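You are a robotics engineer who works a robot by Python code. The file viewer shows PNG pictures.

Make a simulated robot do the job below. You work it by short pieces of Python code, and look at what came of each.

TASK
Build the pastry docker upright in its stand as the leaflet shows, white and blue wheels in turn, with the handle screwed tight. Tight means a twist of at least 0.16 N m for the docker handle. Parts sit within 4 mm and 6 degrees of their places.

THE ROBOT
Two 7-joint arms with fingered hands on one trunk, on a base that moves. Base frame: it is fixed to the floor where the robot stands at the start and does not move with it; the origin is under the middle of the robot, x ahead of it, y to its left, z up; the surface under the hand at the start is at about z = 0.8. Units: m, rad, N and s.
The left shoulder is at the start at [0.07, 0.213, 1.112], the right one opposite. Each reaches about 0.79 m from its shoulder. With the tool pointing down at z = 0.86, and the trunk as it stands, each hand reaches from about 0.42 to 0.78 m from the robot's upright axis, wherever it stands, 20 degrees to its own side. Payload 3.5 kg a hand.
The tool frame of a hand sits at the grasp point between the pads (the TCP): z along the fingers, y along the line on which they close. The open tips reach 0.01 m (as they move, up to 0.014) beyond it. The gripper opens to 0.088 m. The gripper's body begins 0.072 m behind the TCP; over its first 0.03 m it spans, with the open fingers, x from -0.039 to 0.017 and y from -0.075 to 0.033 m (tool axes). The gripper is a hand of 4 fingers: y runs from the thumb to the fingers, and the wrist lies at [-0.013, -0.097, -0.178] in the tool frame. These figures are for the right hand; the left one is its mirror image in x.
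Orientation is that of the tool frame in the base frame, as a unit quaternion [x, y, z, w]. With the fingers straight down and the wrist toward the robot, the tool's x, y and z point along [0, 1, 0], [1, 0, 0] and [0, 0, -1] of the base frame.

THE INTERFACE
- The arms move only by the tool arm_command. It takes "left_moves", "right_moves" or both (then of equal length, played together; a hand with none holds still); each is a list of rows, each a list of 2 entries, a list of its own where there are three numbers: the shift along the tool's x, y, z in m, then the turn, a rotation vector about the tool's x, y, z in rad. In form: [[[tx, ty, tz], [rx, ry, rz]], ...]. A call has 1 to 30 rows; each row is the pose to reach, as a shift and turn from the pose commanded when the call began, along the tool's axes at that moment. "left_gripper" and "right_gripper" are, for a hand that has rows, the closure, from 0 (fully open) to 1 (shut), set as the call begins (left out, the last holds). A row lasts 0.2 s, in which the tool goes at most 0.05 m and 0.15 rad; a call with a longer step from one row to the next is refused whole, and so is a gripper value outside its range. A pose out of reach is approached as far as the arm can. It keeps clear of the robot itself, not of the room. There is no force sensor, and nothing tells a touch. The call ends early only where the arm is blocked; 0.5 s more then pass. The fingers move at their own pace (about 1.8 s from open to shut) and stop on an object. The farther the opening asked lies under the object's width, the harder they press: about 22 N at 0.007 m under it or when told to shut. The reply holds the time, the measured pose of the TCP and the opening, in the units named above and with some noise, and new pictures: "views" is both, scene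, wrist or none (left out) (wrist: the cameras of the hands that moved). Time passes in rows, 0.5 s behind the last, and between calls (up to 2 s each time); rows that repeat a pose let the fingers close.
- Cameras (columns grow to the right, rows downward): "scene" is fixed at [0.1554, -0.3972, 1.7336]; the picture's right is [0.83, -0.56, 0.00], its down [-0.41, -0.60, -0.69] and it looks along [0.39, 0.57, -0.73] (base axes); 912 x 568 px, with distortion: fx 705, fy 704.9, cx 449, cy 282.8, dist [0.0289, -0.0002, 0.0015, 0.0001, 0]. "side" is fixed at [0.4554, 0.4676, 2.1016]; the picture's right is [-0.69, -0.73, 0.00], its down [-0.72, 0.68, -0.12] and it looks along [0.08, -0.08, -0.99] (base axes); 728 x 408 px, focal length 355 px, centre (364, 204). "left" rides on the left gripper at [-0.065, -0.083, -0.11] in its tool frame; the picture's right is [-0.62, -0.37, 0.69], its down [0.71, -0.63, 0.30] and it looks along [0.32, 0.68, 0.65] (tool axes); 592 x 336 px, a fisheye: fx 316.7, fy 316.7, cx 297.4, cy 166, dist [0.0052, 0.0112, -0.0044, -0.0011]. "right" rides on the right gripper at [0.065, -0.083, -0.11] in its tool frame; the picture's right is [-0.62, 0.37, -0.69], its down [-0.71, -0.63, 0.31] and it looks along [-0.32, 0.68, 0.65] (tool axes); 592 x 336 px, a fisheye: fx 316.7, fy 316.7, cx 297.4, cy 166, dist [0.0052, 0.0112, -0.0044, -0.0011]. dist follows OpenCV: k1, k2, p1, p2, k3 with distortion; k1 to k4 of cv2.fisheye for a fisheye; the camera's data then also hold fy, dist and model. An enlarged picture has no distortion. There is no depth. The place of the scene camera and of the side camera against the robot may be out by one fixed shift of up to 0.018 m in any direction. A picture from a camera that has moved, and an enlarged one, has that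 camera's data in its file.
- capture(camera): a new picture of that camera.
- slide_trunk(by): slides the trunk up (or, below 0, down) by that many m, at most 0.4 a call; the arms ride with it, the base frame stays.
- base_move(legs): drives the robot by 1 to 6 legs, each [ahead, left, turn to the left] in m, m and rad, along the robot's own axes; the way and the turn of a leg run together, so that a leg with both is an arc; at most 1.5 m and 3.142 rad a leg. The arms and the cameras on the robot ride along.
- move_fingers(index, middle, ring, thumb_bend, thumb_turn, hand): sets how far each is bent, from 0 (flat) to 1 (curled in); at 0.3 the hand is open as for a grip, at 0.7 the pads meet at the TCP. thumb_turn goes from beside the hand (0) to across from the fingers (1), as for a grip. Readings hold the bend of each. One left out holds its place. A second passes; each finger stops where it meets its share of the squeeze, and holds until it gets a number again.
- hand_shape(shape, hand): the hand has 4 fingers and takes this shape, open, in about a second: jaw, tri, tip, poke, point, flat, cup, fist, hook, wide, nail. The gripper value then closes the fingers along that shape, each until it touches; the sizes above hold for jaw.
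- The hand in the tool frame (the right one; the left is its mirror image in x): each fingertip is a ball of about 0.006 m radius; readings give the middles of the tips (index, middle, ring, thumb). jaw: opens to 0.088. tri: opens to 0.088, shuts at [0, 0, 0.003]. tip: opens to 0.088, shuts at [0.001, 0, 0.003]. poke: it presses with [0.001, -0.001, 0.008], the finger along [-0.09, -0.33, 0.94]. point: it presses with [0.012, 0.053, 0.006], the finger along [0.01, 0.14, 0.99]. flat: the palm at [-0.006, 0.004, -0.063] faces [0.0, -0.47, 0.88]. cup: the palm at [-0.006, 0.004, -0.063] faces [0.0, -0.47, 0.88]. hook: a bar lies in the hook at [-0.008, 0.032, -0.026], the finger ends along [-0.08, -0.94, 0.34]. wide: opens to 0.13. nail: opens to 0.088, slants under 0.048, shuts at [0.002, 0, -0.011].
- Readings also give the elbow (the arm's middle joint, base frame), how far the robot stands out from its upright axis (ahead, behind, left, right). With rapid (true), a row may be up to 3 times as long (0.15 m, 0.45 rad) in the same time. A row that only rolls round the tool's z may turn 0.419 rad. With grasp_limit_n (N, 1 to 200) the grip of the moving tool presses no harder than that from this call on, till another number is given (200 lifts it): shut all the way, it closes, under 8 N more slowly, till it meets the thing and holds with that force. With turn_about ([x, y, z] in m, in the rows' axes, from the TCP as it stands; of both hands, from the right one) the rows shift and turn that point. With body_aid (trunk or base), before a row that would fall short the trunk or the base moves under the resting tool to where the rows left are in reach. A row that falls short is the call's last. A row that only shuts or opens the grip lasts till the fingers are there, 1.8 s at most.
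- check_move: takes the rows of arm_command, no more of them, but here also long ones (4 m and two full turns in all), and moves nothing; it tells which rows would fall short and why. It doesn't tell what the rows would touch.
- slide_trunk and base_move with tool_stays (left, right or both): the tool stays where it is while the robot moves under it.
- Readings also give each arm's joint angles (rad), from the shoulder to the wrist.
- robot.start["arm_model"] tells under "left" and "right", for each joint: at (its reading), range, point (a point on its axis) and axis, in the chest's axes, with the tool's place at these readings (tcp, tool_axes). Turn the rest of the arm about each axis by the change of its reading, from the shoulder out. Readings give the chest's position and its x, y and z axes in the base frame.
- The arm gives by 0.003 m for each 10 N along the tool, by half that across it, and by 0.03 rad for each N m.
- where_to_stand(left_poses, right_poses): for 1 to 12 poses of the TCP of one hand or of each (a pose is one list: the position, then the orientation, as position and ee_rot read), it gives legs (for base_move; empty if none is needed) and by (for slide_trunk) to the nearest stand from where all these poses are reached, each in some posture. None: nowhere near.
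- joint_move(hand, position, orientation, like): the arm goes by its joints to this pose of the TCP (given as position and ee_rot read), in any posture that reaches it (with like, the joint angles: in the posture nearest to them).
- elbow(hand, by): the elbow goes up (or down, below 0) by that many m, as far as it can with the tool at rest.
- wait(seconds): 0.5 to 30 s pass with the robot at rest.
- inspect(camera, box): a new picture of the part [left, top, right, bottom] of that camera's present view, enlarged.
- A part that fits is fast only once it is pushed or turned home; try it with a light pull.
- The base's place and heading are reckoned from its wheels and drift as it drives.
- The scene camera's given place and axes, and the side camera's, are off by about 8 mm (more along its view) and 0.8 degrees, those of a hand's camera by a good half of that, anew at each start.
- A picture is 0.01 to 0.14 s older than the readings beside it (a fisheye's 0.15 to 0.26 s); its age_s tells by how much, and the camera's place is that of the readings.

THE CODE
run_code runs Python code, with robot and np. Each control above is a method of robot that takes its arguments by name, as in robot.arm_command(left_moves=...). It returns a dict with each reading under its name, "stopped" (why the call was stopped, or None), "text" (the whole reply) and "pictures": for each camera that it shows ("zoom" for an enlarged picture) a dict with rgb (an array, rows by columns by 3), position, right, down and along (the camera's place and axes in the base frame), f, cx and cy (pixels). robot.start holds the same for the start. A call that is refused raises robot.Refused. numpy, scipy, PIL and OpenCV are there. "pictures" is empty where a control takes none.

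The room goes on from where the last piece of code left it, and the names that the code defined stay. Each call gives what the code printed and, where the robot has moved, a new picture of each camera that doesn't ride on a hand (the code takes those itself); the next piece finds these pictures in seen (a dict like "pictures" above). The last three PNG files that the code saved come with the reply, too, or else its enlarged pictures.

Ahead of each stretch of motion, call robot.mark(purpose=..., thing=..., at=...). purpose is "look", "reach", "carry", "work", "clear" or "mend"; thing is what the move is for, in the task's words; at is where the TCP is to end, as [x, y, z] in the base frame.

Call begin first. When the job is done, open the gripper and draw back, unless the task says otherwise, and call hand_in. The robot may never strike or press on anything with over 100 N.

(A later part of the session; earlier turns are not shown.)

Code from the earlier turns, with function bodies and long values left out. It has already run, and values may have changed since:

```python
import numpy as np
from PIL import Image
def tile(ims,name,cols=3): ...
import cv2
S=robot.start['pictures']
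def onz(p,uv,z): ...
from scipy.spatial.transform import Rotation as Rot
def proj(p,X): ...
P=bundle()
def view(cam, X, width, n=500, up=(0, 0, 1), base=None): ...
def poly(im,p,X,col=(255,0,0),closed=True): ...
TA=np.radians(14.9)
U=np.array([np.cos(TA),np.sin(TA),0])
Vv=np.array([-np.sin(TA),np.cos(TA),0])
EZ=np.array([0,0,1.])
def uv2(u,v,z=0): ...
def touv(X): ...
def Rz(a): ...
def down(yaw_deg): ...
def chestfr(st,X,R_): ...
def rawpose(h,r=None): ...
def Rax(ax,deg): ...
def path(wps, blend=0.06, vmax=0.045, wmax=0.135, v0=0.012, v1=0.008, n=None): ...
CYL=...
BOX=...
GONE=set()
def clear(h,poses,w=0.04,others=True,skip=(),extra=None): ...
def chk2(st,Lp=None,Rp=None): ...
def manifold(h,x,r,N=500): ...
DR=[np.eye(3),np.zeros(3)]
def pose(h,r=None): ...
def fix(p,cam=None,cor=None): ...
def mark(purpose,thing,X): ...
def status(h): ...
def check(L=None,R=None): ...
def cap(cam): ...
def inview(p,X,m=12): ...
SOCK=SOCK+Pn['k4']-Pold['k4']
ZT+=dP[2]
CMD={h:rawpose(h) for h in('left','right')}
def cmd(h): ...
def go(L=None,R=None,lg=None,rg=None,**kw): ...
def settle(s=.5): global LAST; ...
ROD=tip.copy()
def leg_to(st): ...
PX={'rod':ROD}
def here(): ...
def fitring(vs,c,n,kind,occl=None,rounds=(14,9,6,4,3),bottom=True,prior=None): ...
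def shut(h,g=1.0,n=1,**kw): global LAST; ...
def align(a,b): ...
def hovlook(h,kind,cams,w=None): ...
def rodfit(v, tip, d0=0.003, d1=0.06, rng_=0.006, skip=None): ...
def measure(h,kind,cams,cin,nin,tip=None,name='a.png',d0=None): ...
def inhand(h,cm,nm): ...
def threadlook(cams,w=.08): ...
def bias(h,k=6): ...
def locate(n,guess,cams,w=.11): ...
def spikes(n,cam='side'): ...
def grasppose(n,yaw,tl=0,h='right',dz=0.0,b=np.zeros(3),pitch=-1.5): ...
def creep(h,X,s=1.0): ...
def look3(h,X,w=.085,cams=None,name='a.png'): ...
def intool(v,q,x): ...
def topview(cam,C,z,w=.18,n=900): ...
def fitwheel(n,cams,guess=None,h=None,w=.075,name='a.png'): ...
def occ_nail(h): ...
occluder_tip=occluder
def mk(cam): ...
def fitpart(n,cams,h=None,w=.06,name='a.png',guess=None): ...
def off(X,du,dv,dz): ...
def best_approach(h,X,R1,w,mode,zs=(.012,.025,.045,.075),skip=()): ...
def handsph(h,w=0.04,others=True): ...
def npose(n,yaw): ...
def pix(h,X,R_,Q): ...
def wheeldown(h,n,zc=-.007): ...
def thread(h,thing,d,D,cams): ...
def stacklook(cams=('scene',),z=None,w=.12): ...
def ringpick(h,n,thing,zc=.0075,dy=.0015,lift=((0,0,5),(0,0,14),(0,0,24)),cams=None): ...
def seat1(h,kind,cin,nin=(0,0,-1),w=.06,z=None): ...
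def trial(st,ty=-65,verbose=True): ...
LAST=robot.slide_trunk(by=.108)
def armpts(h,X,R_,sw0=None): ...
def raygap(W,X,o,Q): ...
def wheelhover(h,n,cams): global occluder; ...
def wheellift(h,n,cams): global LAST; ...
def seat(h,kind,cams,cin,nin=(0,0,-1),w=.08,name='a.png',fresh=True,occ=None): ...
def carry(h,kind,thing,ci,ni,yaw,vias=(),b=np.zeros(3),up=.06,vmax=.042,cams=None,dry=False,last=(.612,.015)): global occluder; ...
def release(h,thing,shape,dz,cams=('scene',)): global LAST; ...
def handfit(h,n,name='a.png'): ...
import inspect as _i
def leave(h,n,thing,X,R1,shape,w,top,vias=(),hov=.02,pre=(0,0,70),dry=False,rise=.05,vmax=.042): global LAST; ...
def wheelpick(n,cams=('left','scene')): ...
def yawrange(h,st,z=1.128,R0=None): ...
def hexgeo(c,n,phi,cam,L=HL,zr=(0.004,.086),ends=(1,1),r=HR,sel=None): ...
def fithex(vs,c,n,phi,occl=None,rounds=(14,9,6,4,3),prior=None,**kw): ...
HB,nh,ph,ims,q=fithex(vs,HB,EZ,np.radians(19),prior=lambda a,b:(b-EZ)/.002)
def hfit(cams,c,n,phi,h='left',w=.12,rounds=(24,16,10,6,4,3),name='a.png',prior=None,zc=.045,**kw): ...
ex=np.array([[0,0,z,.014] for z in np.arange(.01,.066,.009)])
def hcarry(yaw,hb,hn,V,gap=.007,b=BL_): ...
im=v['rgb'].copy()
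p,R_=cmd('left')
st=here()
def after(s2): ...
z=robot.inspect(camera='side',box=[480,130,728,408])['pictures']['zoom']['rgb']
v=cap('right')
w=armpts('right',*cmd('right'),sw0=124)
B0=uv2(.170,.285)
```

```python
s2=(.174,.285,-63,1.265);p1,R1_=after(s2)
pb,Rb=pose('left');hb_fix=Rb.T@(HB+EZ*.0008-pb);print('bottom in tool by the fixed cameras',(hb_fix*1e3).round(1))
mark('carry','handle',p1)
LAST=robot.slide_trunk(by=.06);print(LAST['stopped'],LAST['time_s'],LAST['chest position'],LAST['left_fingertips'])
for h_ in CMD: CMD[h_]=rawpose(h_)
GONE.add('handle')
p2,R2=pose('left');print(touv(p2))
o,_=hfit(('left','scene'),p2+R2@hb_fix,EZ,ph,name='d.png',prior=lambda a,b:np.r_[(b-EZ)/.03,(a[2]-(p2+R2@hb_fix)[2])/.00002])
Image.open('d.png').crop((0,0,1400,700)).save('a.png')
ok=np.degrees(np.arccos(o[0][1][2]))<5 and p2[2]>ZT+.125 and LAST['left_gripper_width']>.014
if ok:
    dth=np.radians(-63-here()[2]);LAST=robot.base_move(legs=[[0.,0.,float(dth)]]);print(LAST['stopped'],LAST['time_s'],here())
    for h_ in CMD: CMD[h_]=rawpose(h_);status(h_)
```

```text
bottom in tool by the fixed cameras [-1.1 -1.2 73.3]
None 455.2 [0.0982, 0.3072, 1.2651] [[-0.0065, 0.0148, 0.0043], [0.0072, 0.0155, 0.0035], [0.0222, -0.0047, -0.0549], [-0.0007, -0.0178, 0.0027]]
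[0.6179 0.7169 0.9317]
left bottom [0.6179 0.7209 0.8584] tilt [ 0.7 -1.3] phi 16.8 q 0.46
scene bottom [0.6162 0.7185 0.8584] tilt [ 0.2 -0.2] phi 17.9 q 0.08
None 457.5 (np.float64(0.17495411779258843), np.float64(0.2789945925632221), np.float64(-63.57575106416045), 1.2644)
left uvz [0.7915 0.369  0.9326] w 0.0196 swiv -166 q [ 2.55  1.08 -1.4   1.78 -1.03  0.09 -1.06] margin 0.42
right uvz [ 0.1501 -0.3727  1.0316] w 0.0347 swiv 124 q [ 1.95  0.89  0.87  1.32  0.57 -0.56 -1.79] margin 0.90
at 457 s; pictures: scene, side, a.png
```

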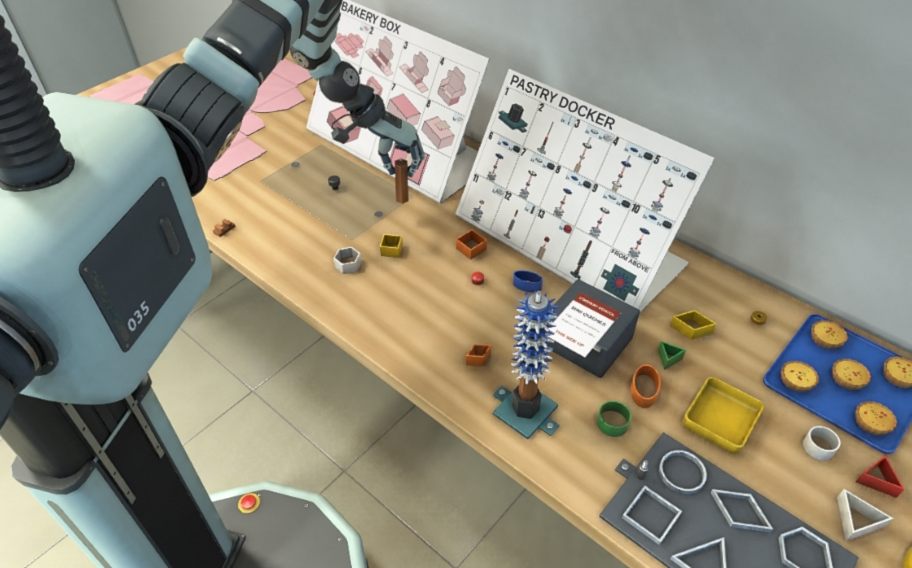

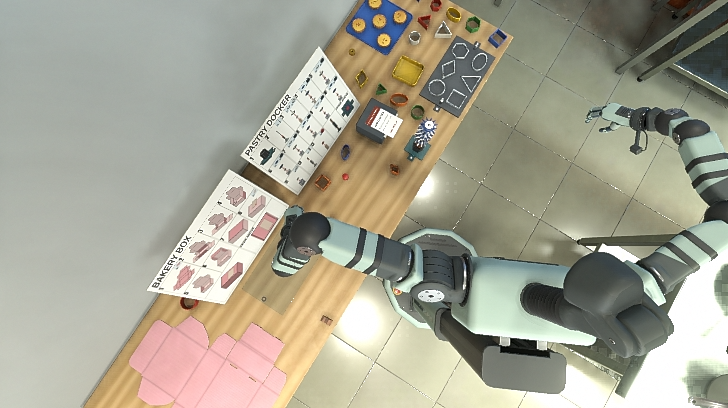

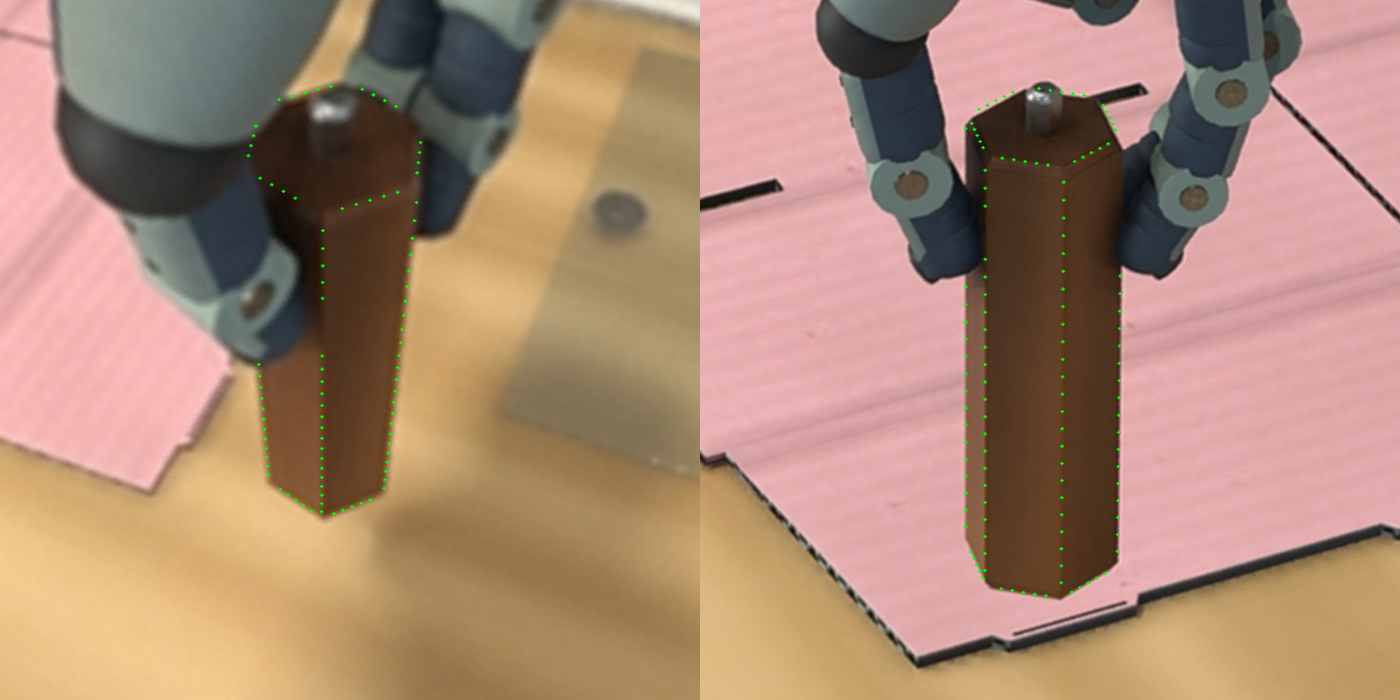

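```python
print({k:touv(v_).round(4).tolist() for k,v_ in PX.items()},CYL,BOX)
p2,R2=pose('left');Xe=p2+R2@hb_fix
o,_=hfit(('left','scene'),Xe,EZ,ph+np.radians(-36.2),name='d.png',rounds=(50,36,24,16,10,6,4,3),prior=lambda a,b:np.r_[(b-EZ)/.01,(a[2]-Xe[2])/.00002])
Image.open('d.png').crop((0,0,1400,700)).save('a.png');print('expected',touv(Xe))
pl=cap('left');pf=fix(pl);im=pl['rgb'].copy()
for X_ in [P['cap'],ROD,np.r_[SOCK[:2],.847]]+[uv2(c_[0],c_[1],ZT+c_[3]) for c_ in CYL.values()]:
    if inview(pf,X_):
        u_=proj(pf,X_)[0];cv2.drawMarker(im,(int(u_[0]),int(u_[1])),(0,255,0),0,8)
Image.fromarray(im).resize((1184,672),Image.LANCZOS).save('b.png')
```

```text
{'rod': [0.5888, -0.0882, 1.0717]} {'orsq': (0.816, 0.213, 0.033, 0.025), 'blueell': (0.8065, 0.0727, 0.031, 0.025), 'ysq': (0.7136, 0.327, 0.027, 0.025), 'whex': (0.631, 0.362, 0.027, 0.025), 'ordia': (0.6207, 0.033, 0.024, 0.025), 'green': (0.66, -0.2035, 0.025, 0.025), 'diamond': (0.91, -0.205, 0.037, 0.025), 'gtri': (0.825, -0.2074, 0.024, 0.025), 'brass': (1.0057, -0.2807, 0.013, 0.01), 'wcyl': (0.825, -0.455, 0.022, 0.025), 'rest': (0.546, 0.625, 0.022, 0.018), 'knob': (0.76, 0.55, 0.014, 0.03), 'sock': (np.float64(0.5893983480975901), np.float64(-0.0890802330962545), 0.022, 0.048), 'post': (0.6, -0.283, 0.007, 0.04), 'or0': (0.762, -0.2, 0.0165, 0.025), 'or1': (0.746, -0.2075, 0.021, 0.025), 'or2': (0.73, -0.215, 0.0165, 0.025)} {'box': ([0.713, -0.146, 0.7986], [0.832, -0.022, 0.875]), 'card': ([0.68, -0.127, 0.873], [0.72, -0.048, 0.876]), 'tray': ([0.72, -0.385, 0.7986], [0.83, -0.275, 0.82]), 'board': ([0.515, -0.565, 0.7986], [0.692, -0.272, 0.815]), 'plate': ([0.55, -0.13, 0.7986], [0.632, -0.048, 0.807]), 'pane': ([0.67, 0.41, 0.7986], [0.85, 0.7, 0.802]), 'table': ([0.507, -0.66, 0.76], [1.1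, 1.3, np.float64(0.79932596502659)])}
left bottom [0.7924 0.3696 0.8593] tilt [ 0.3 -1.5] phi -19.4 q 0.46
scene bottom [0.7874 0.3679 0.8593] tilt [ 1.6 -0.8] phi -17.0 q 0.44
expected [0.7895 0.3691 0.8593]
at 457 s; pictures: a.png, b.png
```

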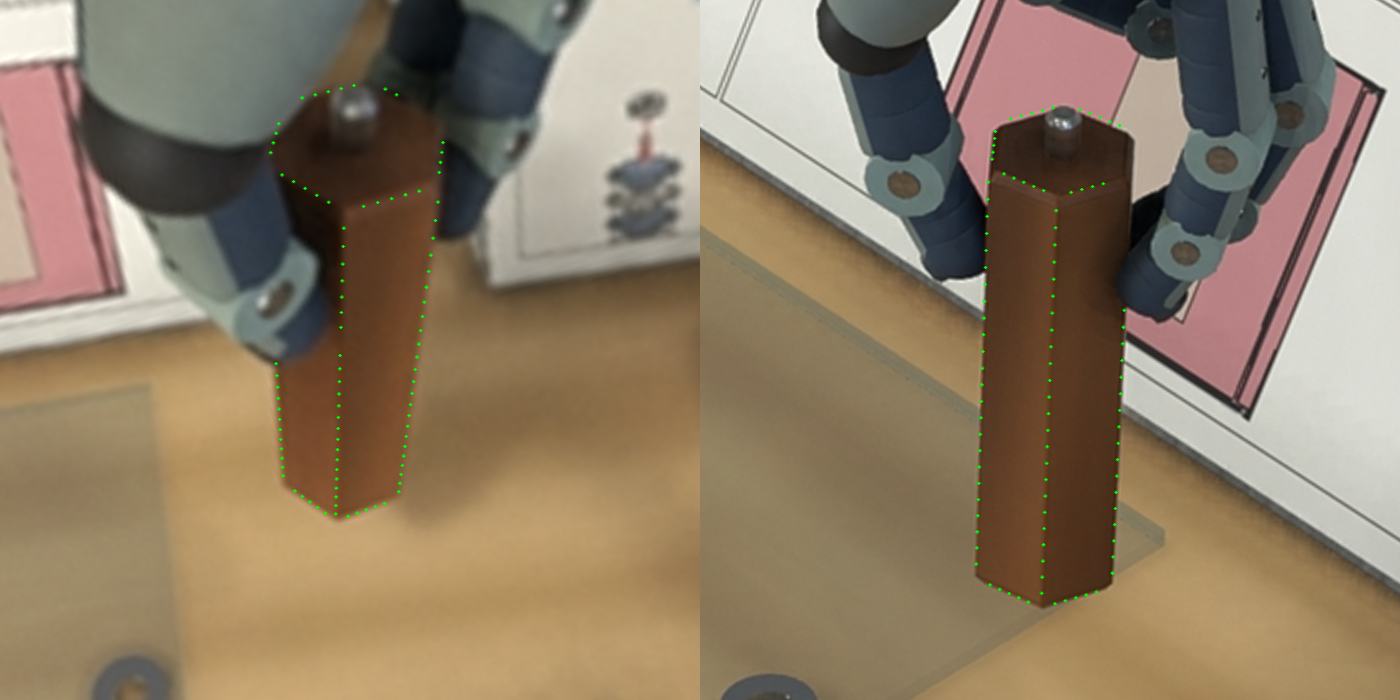

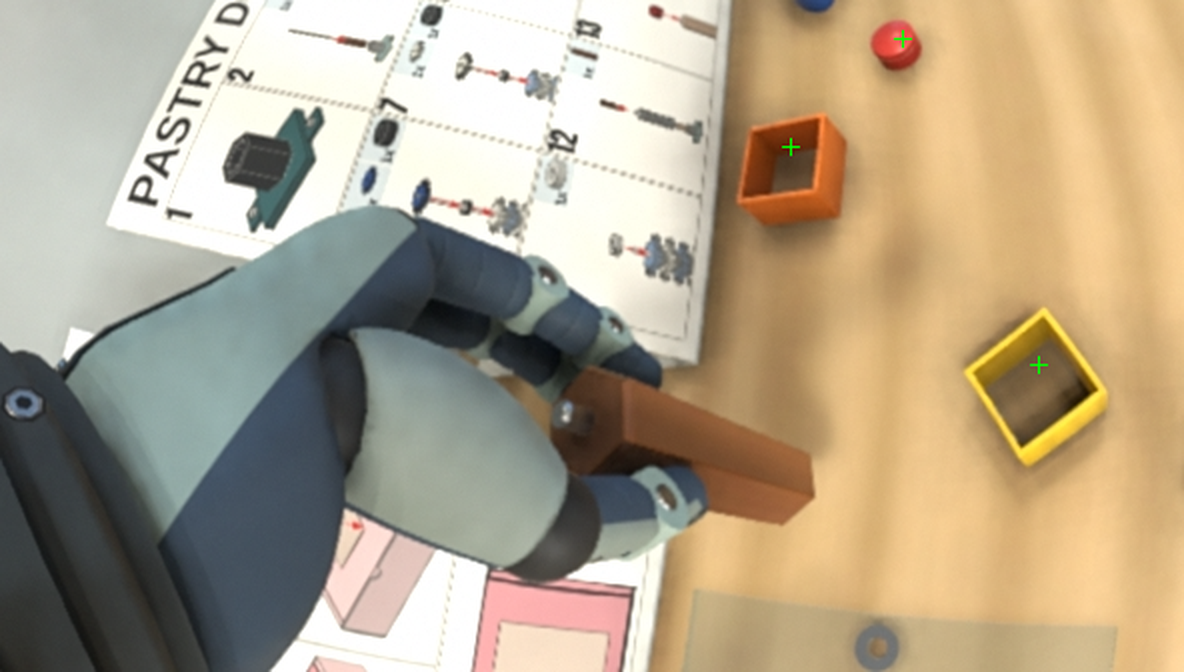

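```python
nw=U*np.radians(.9)-Vv*np.radians(1.4)+EZ;nw/=np.linalg.norm(nw);hn=R2.T@nw;hb=R2.T@(o[1][0]-p2);print(hn,hb*1e3)
Y0=-10
Rh=align(down(Y0)@hn,EZ)@down(Y0);Xh=ROD+EZ*.010-Rh@hb;p,R_=cmd('left')
ps=path([(p,R_),(np.r_[uv2(.76,.12)[:2],1.05],down(-42),.12),(np.r_[uv2(.66,-.03)[:2],Xh[2]+.016],Rh@Rax((0,0,1),10),.07),(Xh+EZ*.007,Rh,.012),(Xh,Rh)],vmax=.042,v0=.008,v1=.005)
tail=[(Xh-EZ*.015,Rz(np.radians(-a))@Rh) for a in range(0,181,30)]
ck=check(L=ps+tail);print(len(ps),ck[:300],clear('left',ps[:-2],.025,'tri',extra=ex)[:3])
if ck=='OK':
    mark('carry','handle',Xh);go(L=ps);settle(.5)
    p2,R2=pose('left');Xe=p2+R2@hb;phi0=np.radians(Y0+30)
    o,vs=hfit(('left','scene'),Xe,R2@hn,phi0,name='d.png',w=.13,zc=.035,rounds=(36,24,16,10,6,4,3),prior=lambda a,b:np.r_[(b-EZ)/.01,(a[2]-Xe[2])/.00002])
    Image.open('d.png').crop((0,0,1400,700)).save('a.png');print('expected',touv(Xe))
```

```text
[-0.0101  0.0257 -0.9996] [-3.3769 -1.6771 73.3297]
18 OK [(19.6, 'rod', 15, 46), (31.7, 'stack', 15, 46), (60.1, 'ysq', 0, 46)]
t 461.5 n 18 err mm [-2.4 -2.9 -0.5] deg [ 0.11 -0.04 -0.22]
left uvz [ 0.5862 -0.0863  1.1546] w 0.0173 swiv -170 q [ 2.71 -0.22  0.21  1.93  0.58 -0.42  0.91] margin 0.18
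left bottom [ 0.5792 -0.091   1.0814] tilt [4.6 3.2] phi 16.0 q 0.61
scene bottom [ 0.586  -0.0877  1.0814] tilt [-1.8 -0.8] phi 20.1 q 0.51
expected [ 0.585  -0.0898  1.0814]
at 462 s; pictures: scene, side, a.png
```

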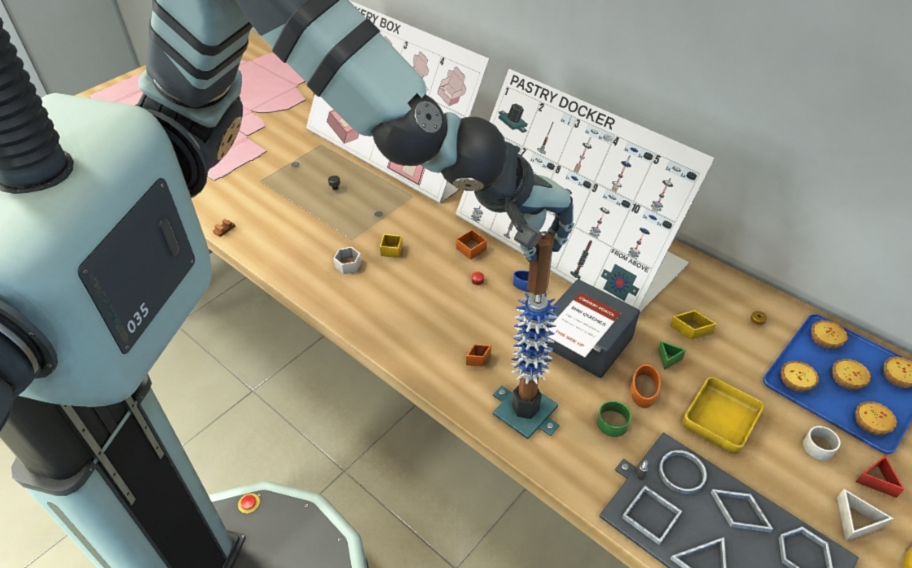

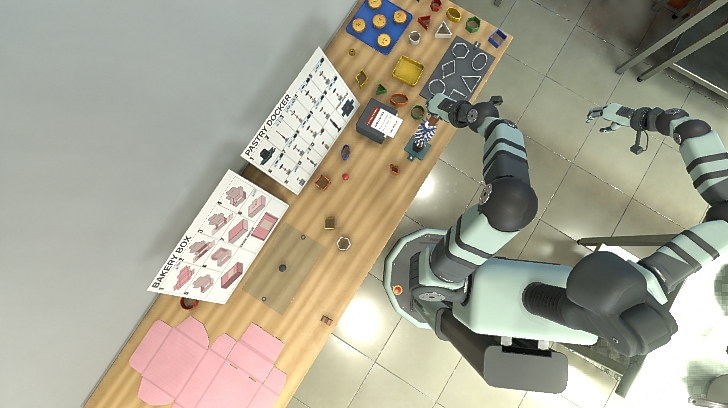

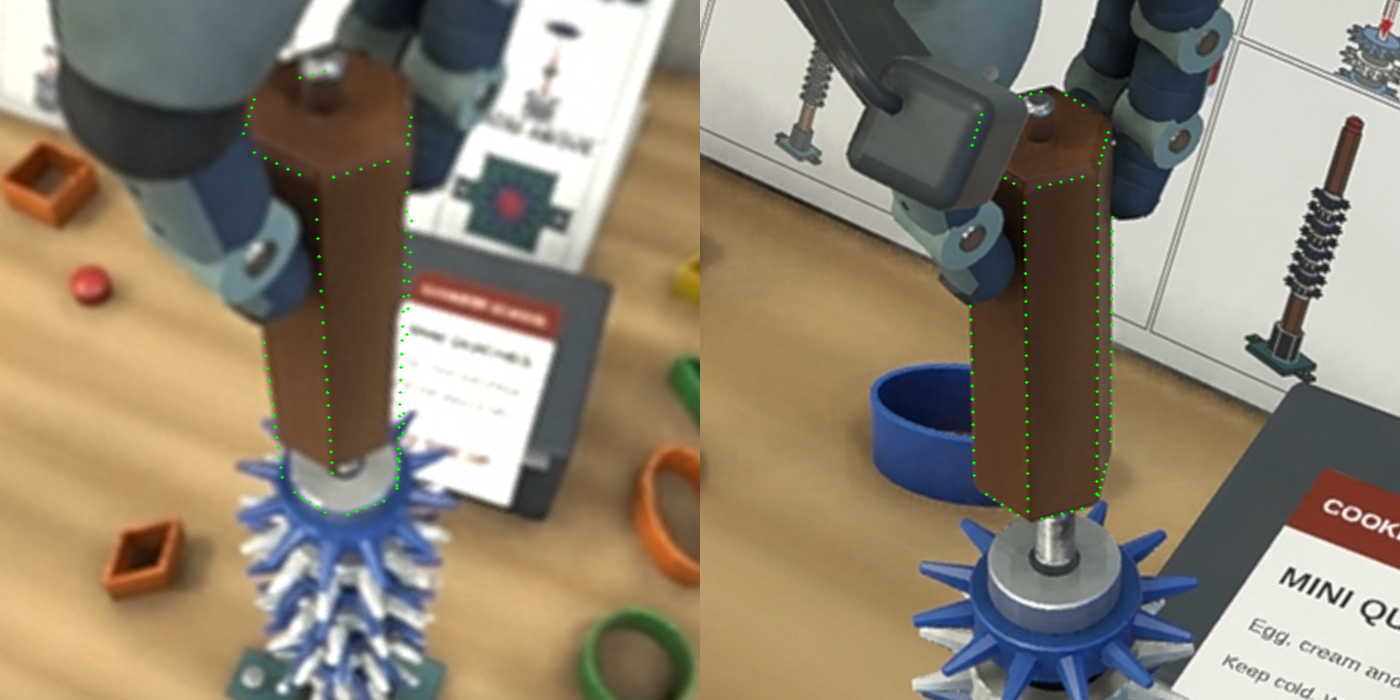

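```python
WZ=1.0560;WC=np.r_[ROD[:2],WZ]
def occH(cH,nH,h='left'):
    oc=occluder_tip(h)
    def f(v,X):
        d=X-v['position'];L=np.linalg.norm(d,axis=1,keepdims=True);d=d/L;o=oc(v,X)
        for z in np.arange(.006,.089,.004):
            q=cH+nH*z-v['position'];t=d@q;o|=(np.linalg.norm(q-t[:,None]*d,axis=1)<.0145)&(t<L[:,0])
        return o
    return f
def pair(cams,cH,nH,phi,name='a.png',rounds=(12,8,5,3),wr=(14,9,6,4,3),w=.075,dw={},dh={},cols=3):
    ims=[];out={}
    for cam in cams:
        v=view(cam,WC+EZ*.025,w,620)
        c0=cH+dh.get(cam,0)
        c1,n1,p1,im,q=fithex([v],c0,nH,phi,occluder_tip('left'),rounds=rounds,prior=lambda a,b:np.r_[(b-nH)/.006,(a[2]-cH[2])/.00002],ends=(1,0),zr=(.003,.05))
        w1,_,im2,q2=fitring([v],WC+dw.get(cam,0),EZ,'g',occH(c1,n1),rounds=wr,bottom=True,prior=lambda a,b:np.r_[(b-EZ)/.002,(a[2]-WZ)/.00002])
        I=im[0].copy();m_=(im2[0]!=v['rgb']).any(2);I[m_]=im2[0][m_];ims.append(Image.fromarray(I))
        a=v['along'][:2]/np.linalg.norm(v['along'][:2]);d=(c1-w1)[:2]
        print(cam,'handle',touv(c1),'washer',touv(w1),'diff uv',(touv(c1-w1)[:2]*1e3).round(1),'lat %.1f along %.1f'%((a[1]*d[0]-a[0]*d[1])*1e3,a@d*1e3),'az %.0f el %.0f'%(np.degrees(np.arctan2(a[1],a[0])-TA),np.degrees(np.arcsin(-v['along'][2]))),'tilt',np.degrees(touv(n1)[:2]).round(1),'phi %.1f q %.2f %.2f'%(np.degrees(p1),q,q2))
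        out[cam]=(c1,n1,p1,w1)
    tile(ims,name,cols);return out
hbl=np.array([-.0008,.0016,.0733])
oo=pair(('left','scene','side'),o[1][0],EZ,np.radians(20),dh={'left':p2+R2@hbl-o[1][0]},dw={'left':U*.002})
```

```text
left handle [ 0.588  -0.0879  1.0814] washer [ 0.5918 -0.0852  1.056 ] diff uv [-3.7 -2.6] lat 1.0 along -4.4 az 23 el 60 tilt [-0.5 -2.1] phi 16.4 q 0.21 0.56
scene handle [ 0.5857 -0.0881  1.0814] washer [ 0.5884 -0.0889  1.056 ] diff uv [-2.7  0.8] lat -2.1 along -1.8 az 32 el 46 tilt [-0.7  0.2] phi 20.2 q 0.50 0.95
side handle [ 0.5859 -0.0877  1.0814] washer [ 0.5886 -0.0879  1.056 ] diff uv [-2.8  0.3] lat 2.7 along -0.5 az -85 el 68 tilt [-1.6  0.4] phi 20.3 q 0.18 0.50
at 462 s; pictures: a.png
```

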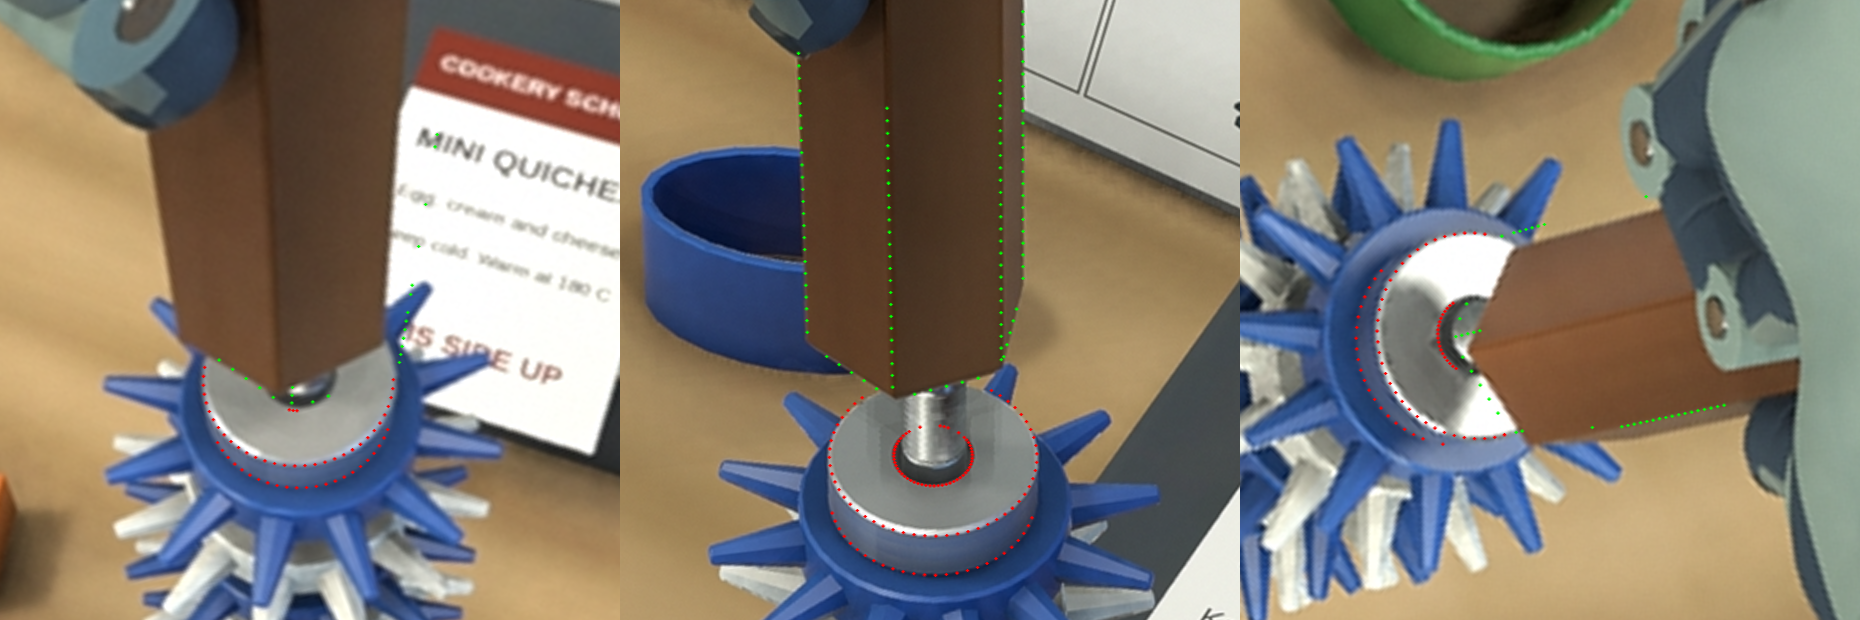

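```python
def latshift(cam,mm):
    v=view(cam,WC,.075,50);return v['right']*mm*1e-3*np.array([1,1,0])
oo=pair(('left','scene','side'),o[1][0],EZ,np.radians(20),rounds=(16,10,7,5,3),dh={'left':p2+R2@hbl-o[1][0]+latshift('left',-3.2)+U*.0008,'side':-U*.0008+Vv*.002},dw={'left':U*.002+Vv*.002})
st=here()
for yaw in(-10,-55,-100,-145,-190):
    Q,sw,m,pts=manifold('left',*chestfr(st,np.r_[ROD[:2],1.145],down(yaw)),600);sw=sw%360;ok=Q[:,0]>0
    o_=[]
    for s in range(120,231,15):
        k=ok&(abs(sw-s)<5)
        if k.any(): i=np.where(k)[0][m[k].argmax()];o_.append((s,round(float(m[i]),2)))
    i=np.where(ok)[0][m[ok].argmax()];print(yaw,o_,'best',Q[i].round(2))
```

```text
left handle [ 0.5891 -0.0846  1.0814] washer [ 0.588  -0.087   1.0653] diff uv [1.  2.4] lat -1.8 along 1.9 az 23 el 60 tilt [-3.6 -1.4] phi 20.7 q 0.39 0.42
scene handle [ 0.5858 -0.0881  1.0814] washer [ 0.5884 -0.0889  1.056 ] diff uv [-2.6  0.8] lat -2.1 along -1.8 az 32 el 46 tilt [-0.7  0.3] phi 20.2 q 0.51 0.88
side handle [ 0.584  -0.0854  1.0814] washer [ 0.5886 -0.0878  1.056 ] diff uv [-4.6  2.4] lat 4.4 along -2.7 az -85 el 68 tilt [-1.5  0.4] phi 22.6 q 0.50 0.48
-10 [(150, 0.12), (165, 0.43), (180, 0.37), (195, 0.17)] best [ 2.53  0.06  0.53  1.83  1.03 -0.31  0.73]
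-55 [(120, 0.25), (135, 0.48), (150, 0.37), (165, 0.28), (180, 0.22), (195, 0.22), (210, 0.0)] best [ 2.48  0.6   0.77  2.02  0.98  0.08 -0.14]
-100 [(120, 0.63), (135, 0.42), (150, 0.3), (165, 0.29), (180, 0.34), (195, 0.33), (210, 0.14), (225, 0.02)] best [ 2.3   0.93  0.98  1.88  0.83 -0.2  -1.17]
-145 [(120, 0.73), (135, 0.63), (150, 0.5), (165, 0.55), (180, 0.34), (195, 0.0)] best [ 2.24  0.78  0.87  1.52  0.72 -0.84 -1.94]
-190 [(120, 0.26), (135, 0.45), (150, 0.51), (165, 0.06), (180, 0.11), (195, 0.14)] best [ 2.23  0.39  0.36  1.19 -0.02 -1.5  -2.15]
at 462 s; pictures: a.png
```

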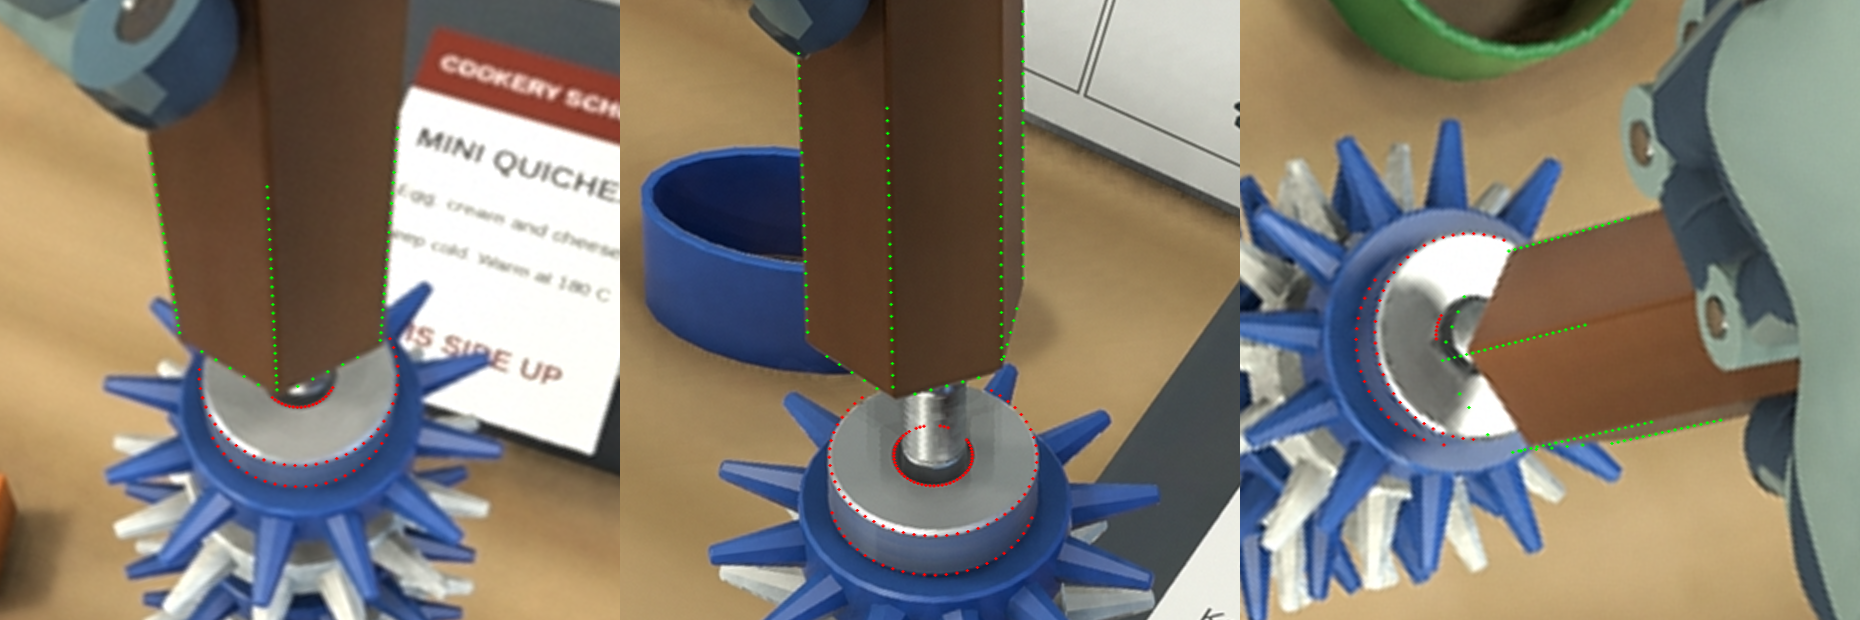

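```python
def tied(cam,cH,nH,w=.11,zc=.035,dw=0):
    v=view(cam,WC+EZ*.005,.06,500)
    w1,_,im2,q2=fitring([v],WC+dw,EZ,'g',occH(cH,nH),rounds=(20,14,9,6,4,3),bottom=True,prior=lambda a,b:np.r_[(b-EZ)/.002,(a[2]-WZ)/.0003])
    d=w1-v['position'];w2=v['position']+d*(WZ-v['position'][2])/d[2]
    v2=view(cam,WC+EZ*(zc+.02),w,620);v2['position']=v2['position']+(WC-w2)
    print(cam,'washer off',(touv(w2-WC)[:2]*1e3).round(1),'z %.4f q %.2f'%(w1[2],q2));return v2,im2[0]
cH=uv2(.5850,-.0878,1.0814);nH=EZ-U*.045-Vv*.022;nH/=np.linalg.norm(nH)
TV=[tied(c_,cH,nH,dw=d_) for c_,d_ in(('left',U*.003+Vv*.0015),('scene',0),('side',0))]
oc0=occluder_tip('left')
c1,n1,p1,ims,q=fithex([t[0] for t in TV],cH,nH,np.radians(20.5),oc0,rounds=(14,10,7,5,3),ends=(1,0),zr=(.003,.07))
print(touv(c1),(touv(c1-WC)*1e3).round(1),np.degrees(touv(n1)[:2]).round(1),np.degrees(p1),q)
tile([Image.fromarray(i) for i in ims],'a.png',3);tile([Image.fromarray(t[1]) for t in TV],'b.png',3)
p2,R2=pose('left');print('in tool',(R2.T@(c1-p2)*1e3).round(1),(R2.T@n1).round(3),LAST['left_fingertips'])
```

```text
left washer off [3. 3.] z 1.0562 q 0.42
scene washer off [-0.3 -0.7] z 1.0619 q 0.54
side washer off [-0.3  0.4] z 1.0560 q 0.49
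[ 0.5842 -0.0884  1.0842] [-4.6 -0.2 28.2] [-1.5 -0.4] 20.57271385555735 0.5167603860688272
in tool [-2.2 -2.7 70.5] [-0.016  0.003 -1.   ] [[-0.0082, 0.0152, 0.0037], [0.0062, 0.0153, 0.004], [0.0222, -0.0047, -0.0549], [-0.0013, -0.0176, 0.0033]]
at 462 s; pictures: a.png, b.png
```

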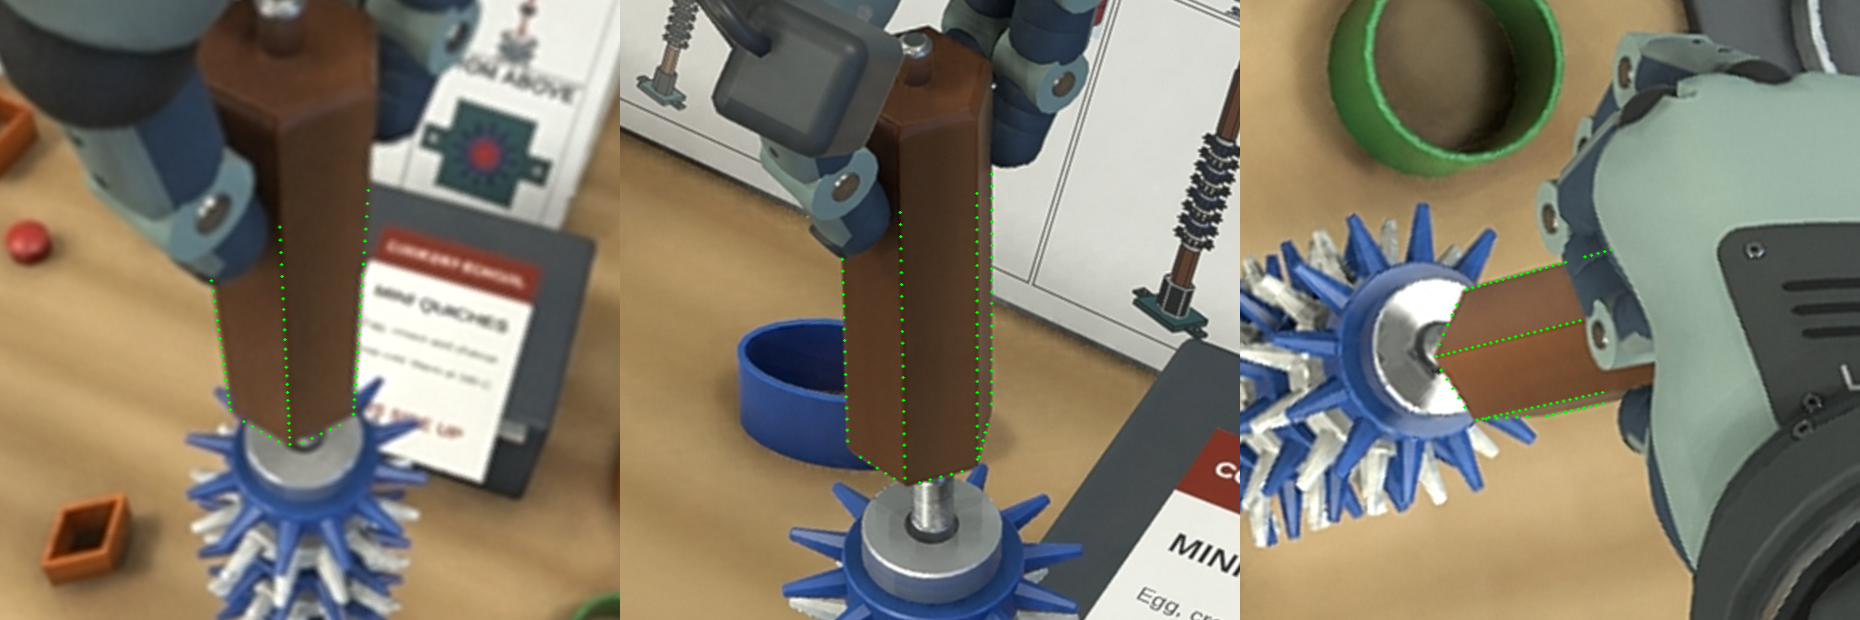

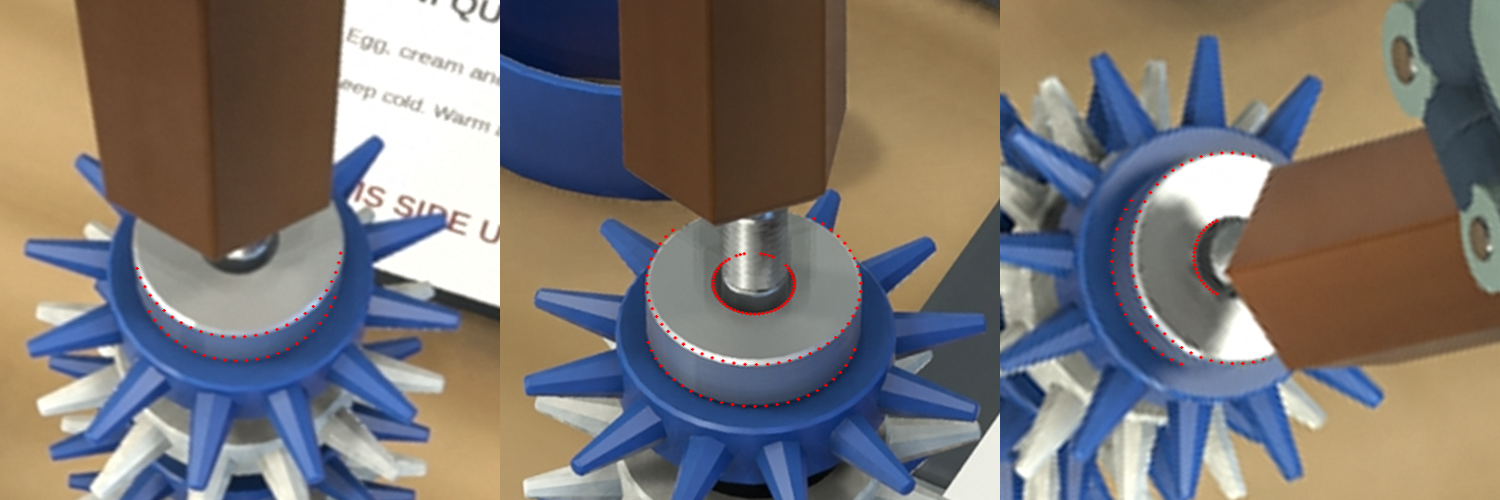

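```python
def hmove(c1,n1,target,zs):
    # take the handle's foot from c1 (axis n1) to target, upright; zs: extra heights of the rows
    p,R_=cmd('left');p2,R2=pose('left');A_=align(n1,EZ);lever=R2@np.array([-.002,-.002,.072])
    pn=p+(target-c1)+lever-A_@lever;return [(pn+EZ*z,A_@R_) for z in zs]
RT=WC+U*.0005+EZ*.0157
ps=hmove(c1,n1,RT+EZ*.003,(.007,.002,0));p,R_=cmd('left')
ps[0]=((p+ps[0][0])/2,Rot.from_matrix([R_,ps[0][1]]).mean().as_matrix())
mark('carry','handle',ps[-1][0]);go(L=ps);settle(.5)
def hjoint(cH,nH,phi,cams=('left','scene','side'),dwl=U*.003+Vv*.003,rounds=(16,12,8,5,3),name='a.png'):
    S['scene']=cap('scene');S['side']=cap('side')
    TV=[tied(c_,cH,nH,dw=dwl if c_=='left' else 0) for c_ in cams]
    c1,n1,p1,ims,q=fithex([t[0] for t in TV],cH,nH,phi,occluder_tip('left'),rounds=rounds,ends=(1,0),zr=(.003,.07))
    print('foot from washer',(touv(c1-WC)*1e3).round(1),'tilt',np.degrees(touv(n1)[:2]).round(1),'phi %.1f q %.2f'%(np.degrees(p1),q))
    tile([Image.fromarray(i) for i in ims],name,3);tile([Image.fromarray(t[1]) for t in TV],'b.png',3);return c1,n1,p1
c1,n1,p1=hjoint(RT+EZ*.003,EZ,np.radians(20.5))
```

```text
t 463.6 n 3 err mm [-2.  -1.5 -1.7] deg [-0.04 -0.08  0.02]
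left uvz [ 0.5938 -0.0844  1.1438] w 0.0173 swiv -175 q [ 2.67 -0.13  0.25  1.92  0.64 -0.37  0.88] margin 0.27
left washer off [2.7 2.1] z 1.0612 q 0.18
scene washer off [-0.  -0.6] z 1.0561 q 0.57
side washer off [0.2 0.6] z 1.0560 q 0.48
foot from washer [ 1.4  0.3 16.7] tilt [0.4 0.6] phi 20.8 q 0.54
at 464 s; pictures: scene, side, a.png, b.png
```

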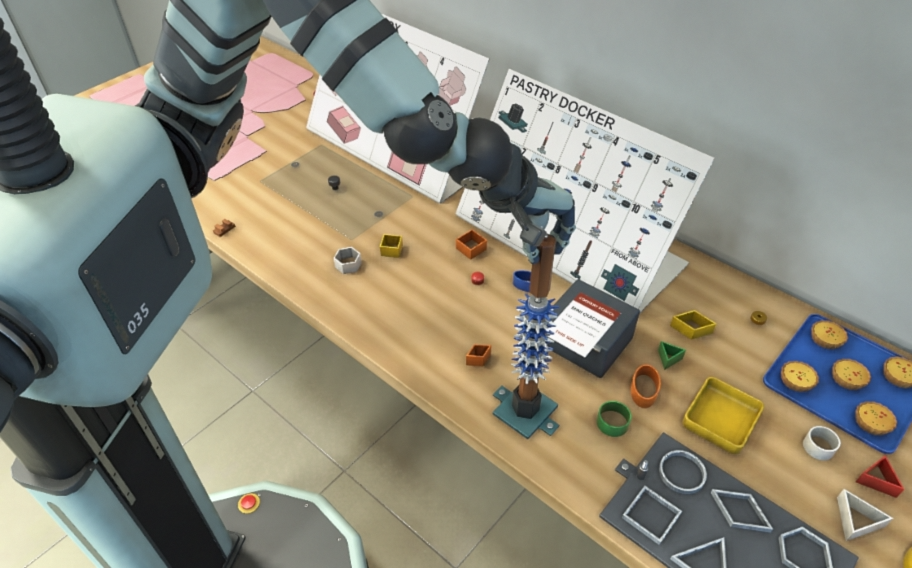

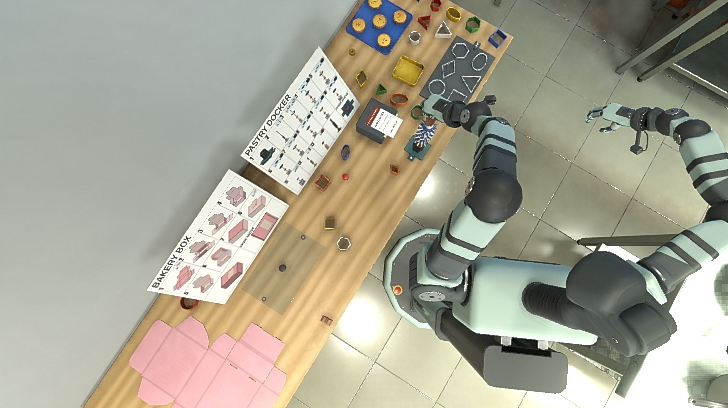

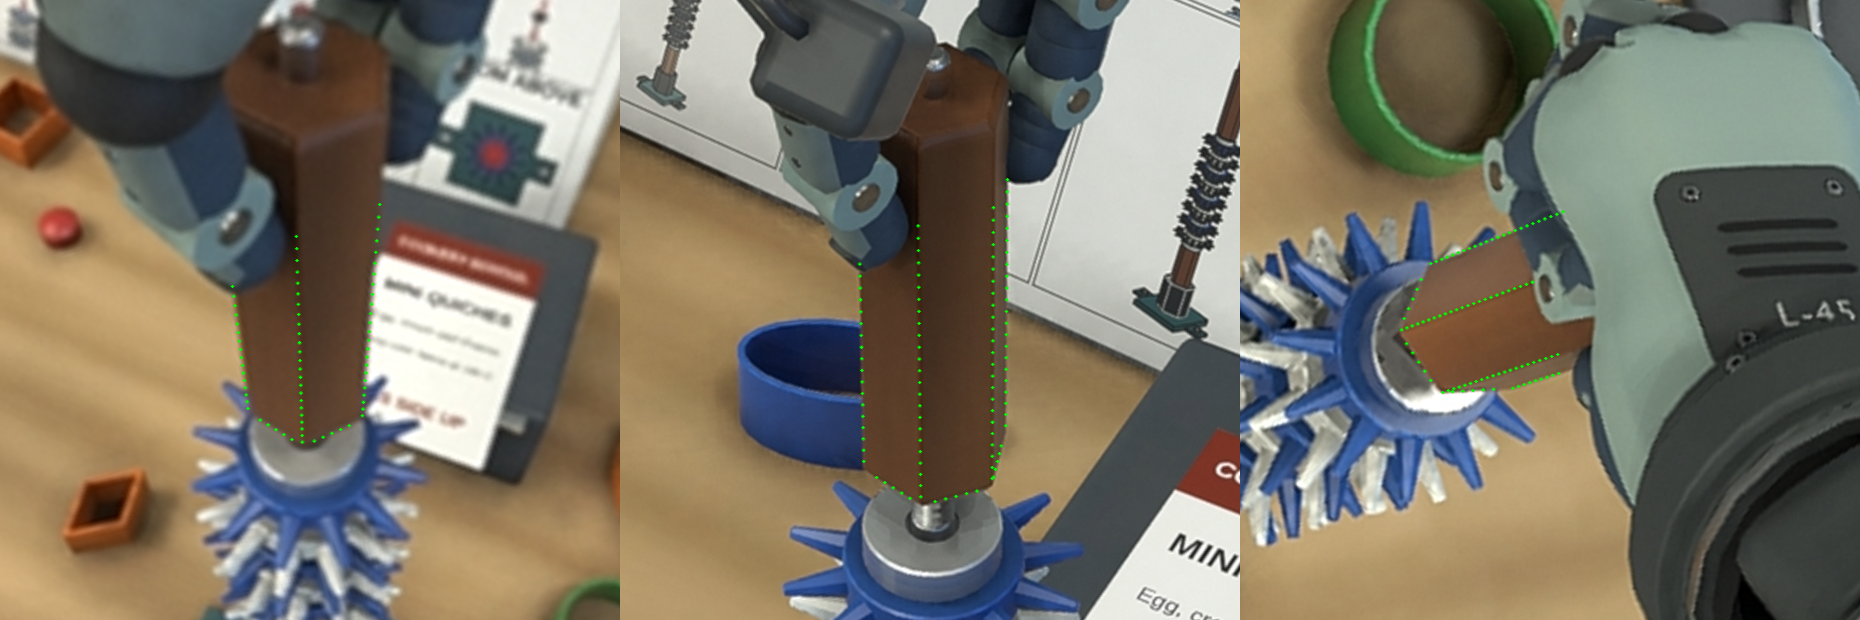

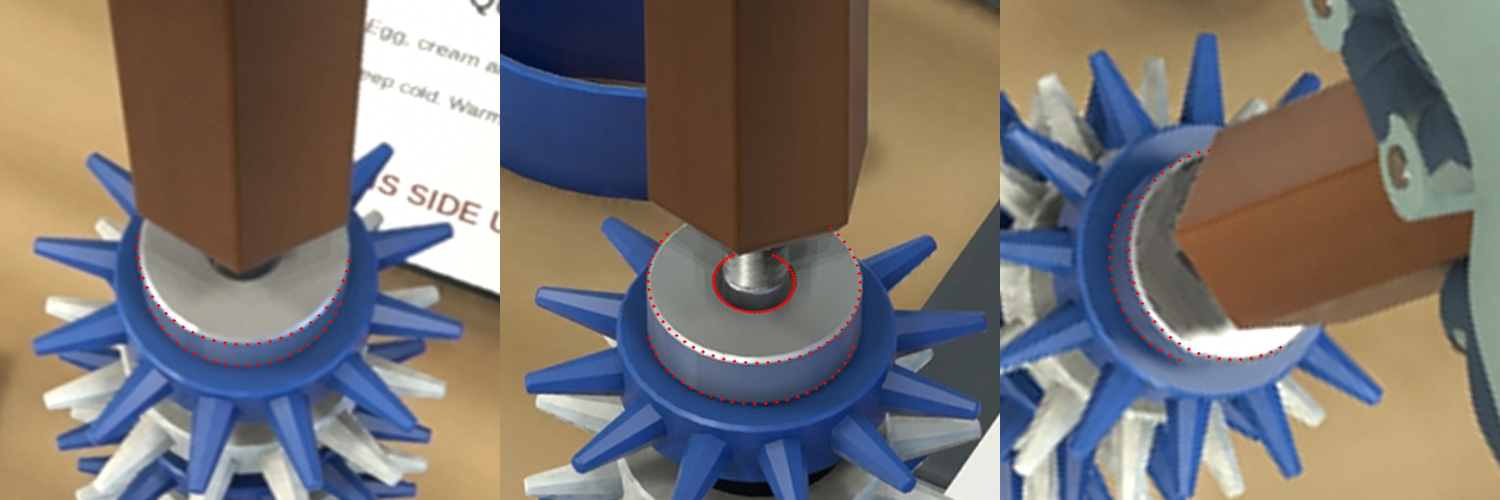

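```python
p,R_=cmd('left');d=-U*.0007-Vv*.0002
mark('carry','handle',p+d-EZ*.005)
go(L=[(p+d-EZ*z,R_) for z in(.001,.003,.005)],grasp_limit_n=10)
print(LAST['left_fingertips'])
c1,n1,p1=hjoint(RT-EZ*.003,EZ,np.radians(20.5))
```

```text
t 465.2 n 3 err mm [-1.4 -0.7 -1.2] deg [-0.04 -0.08  0.09]
left uvz [ 0.5939 -0.0841  1.1393] w 0.0178 swiv -175 q [ 2.66 -0.13  0.25  1.92  0.64 -0.36  0.88] margin 0.27
[[-0.008, 0.0143, 0.0034], [0.0074, 0.0135, 0.0041], [0.0222, -0.0047, -0.0549], [-0.0006, -0.0169, 0.0022]]
left washer off [3.5 3.6] z 1.0562 q 0.47
scene washer off [-0.2 -0.7] z 1.0561 q 0.57
side washer off [-0.1  0.3] z 1.0560 q 0.36
foot from washer [ 0.3 -0.7 13.2] tilt [1.5 1.9] phi 20.1 q 0.52
at 465 s; pictures: scene, side, a.png, b.png
```

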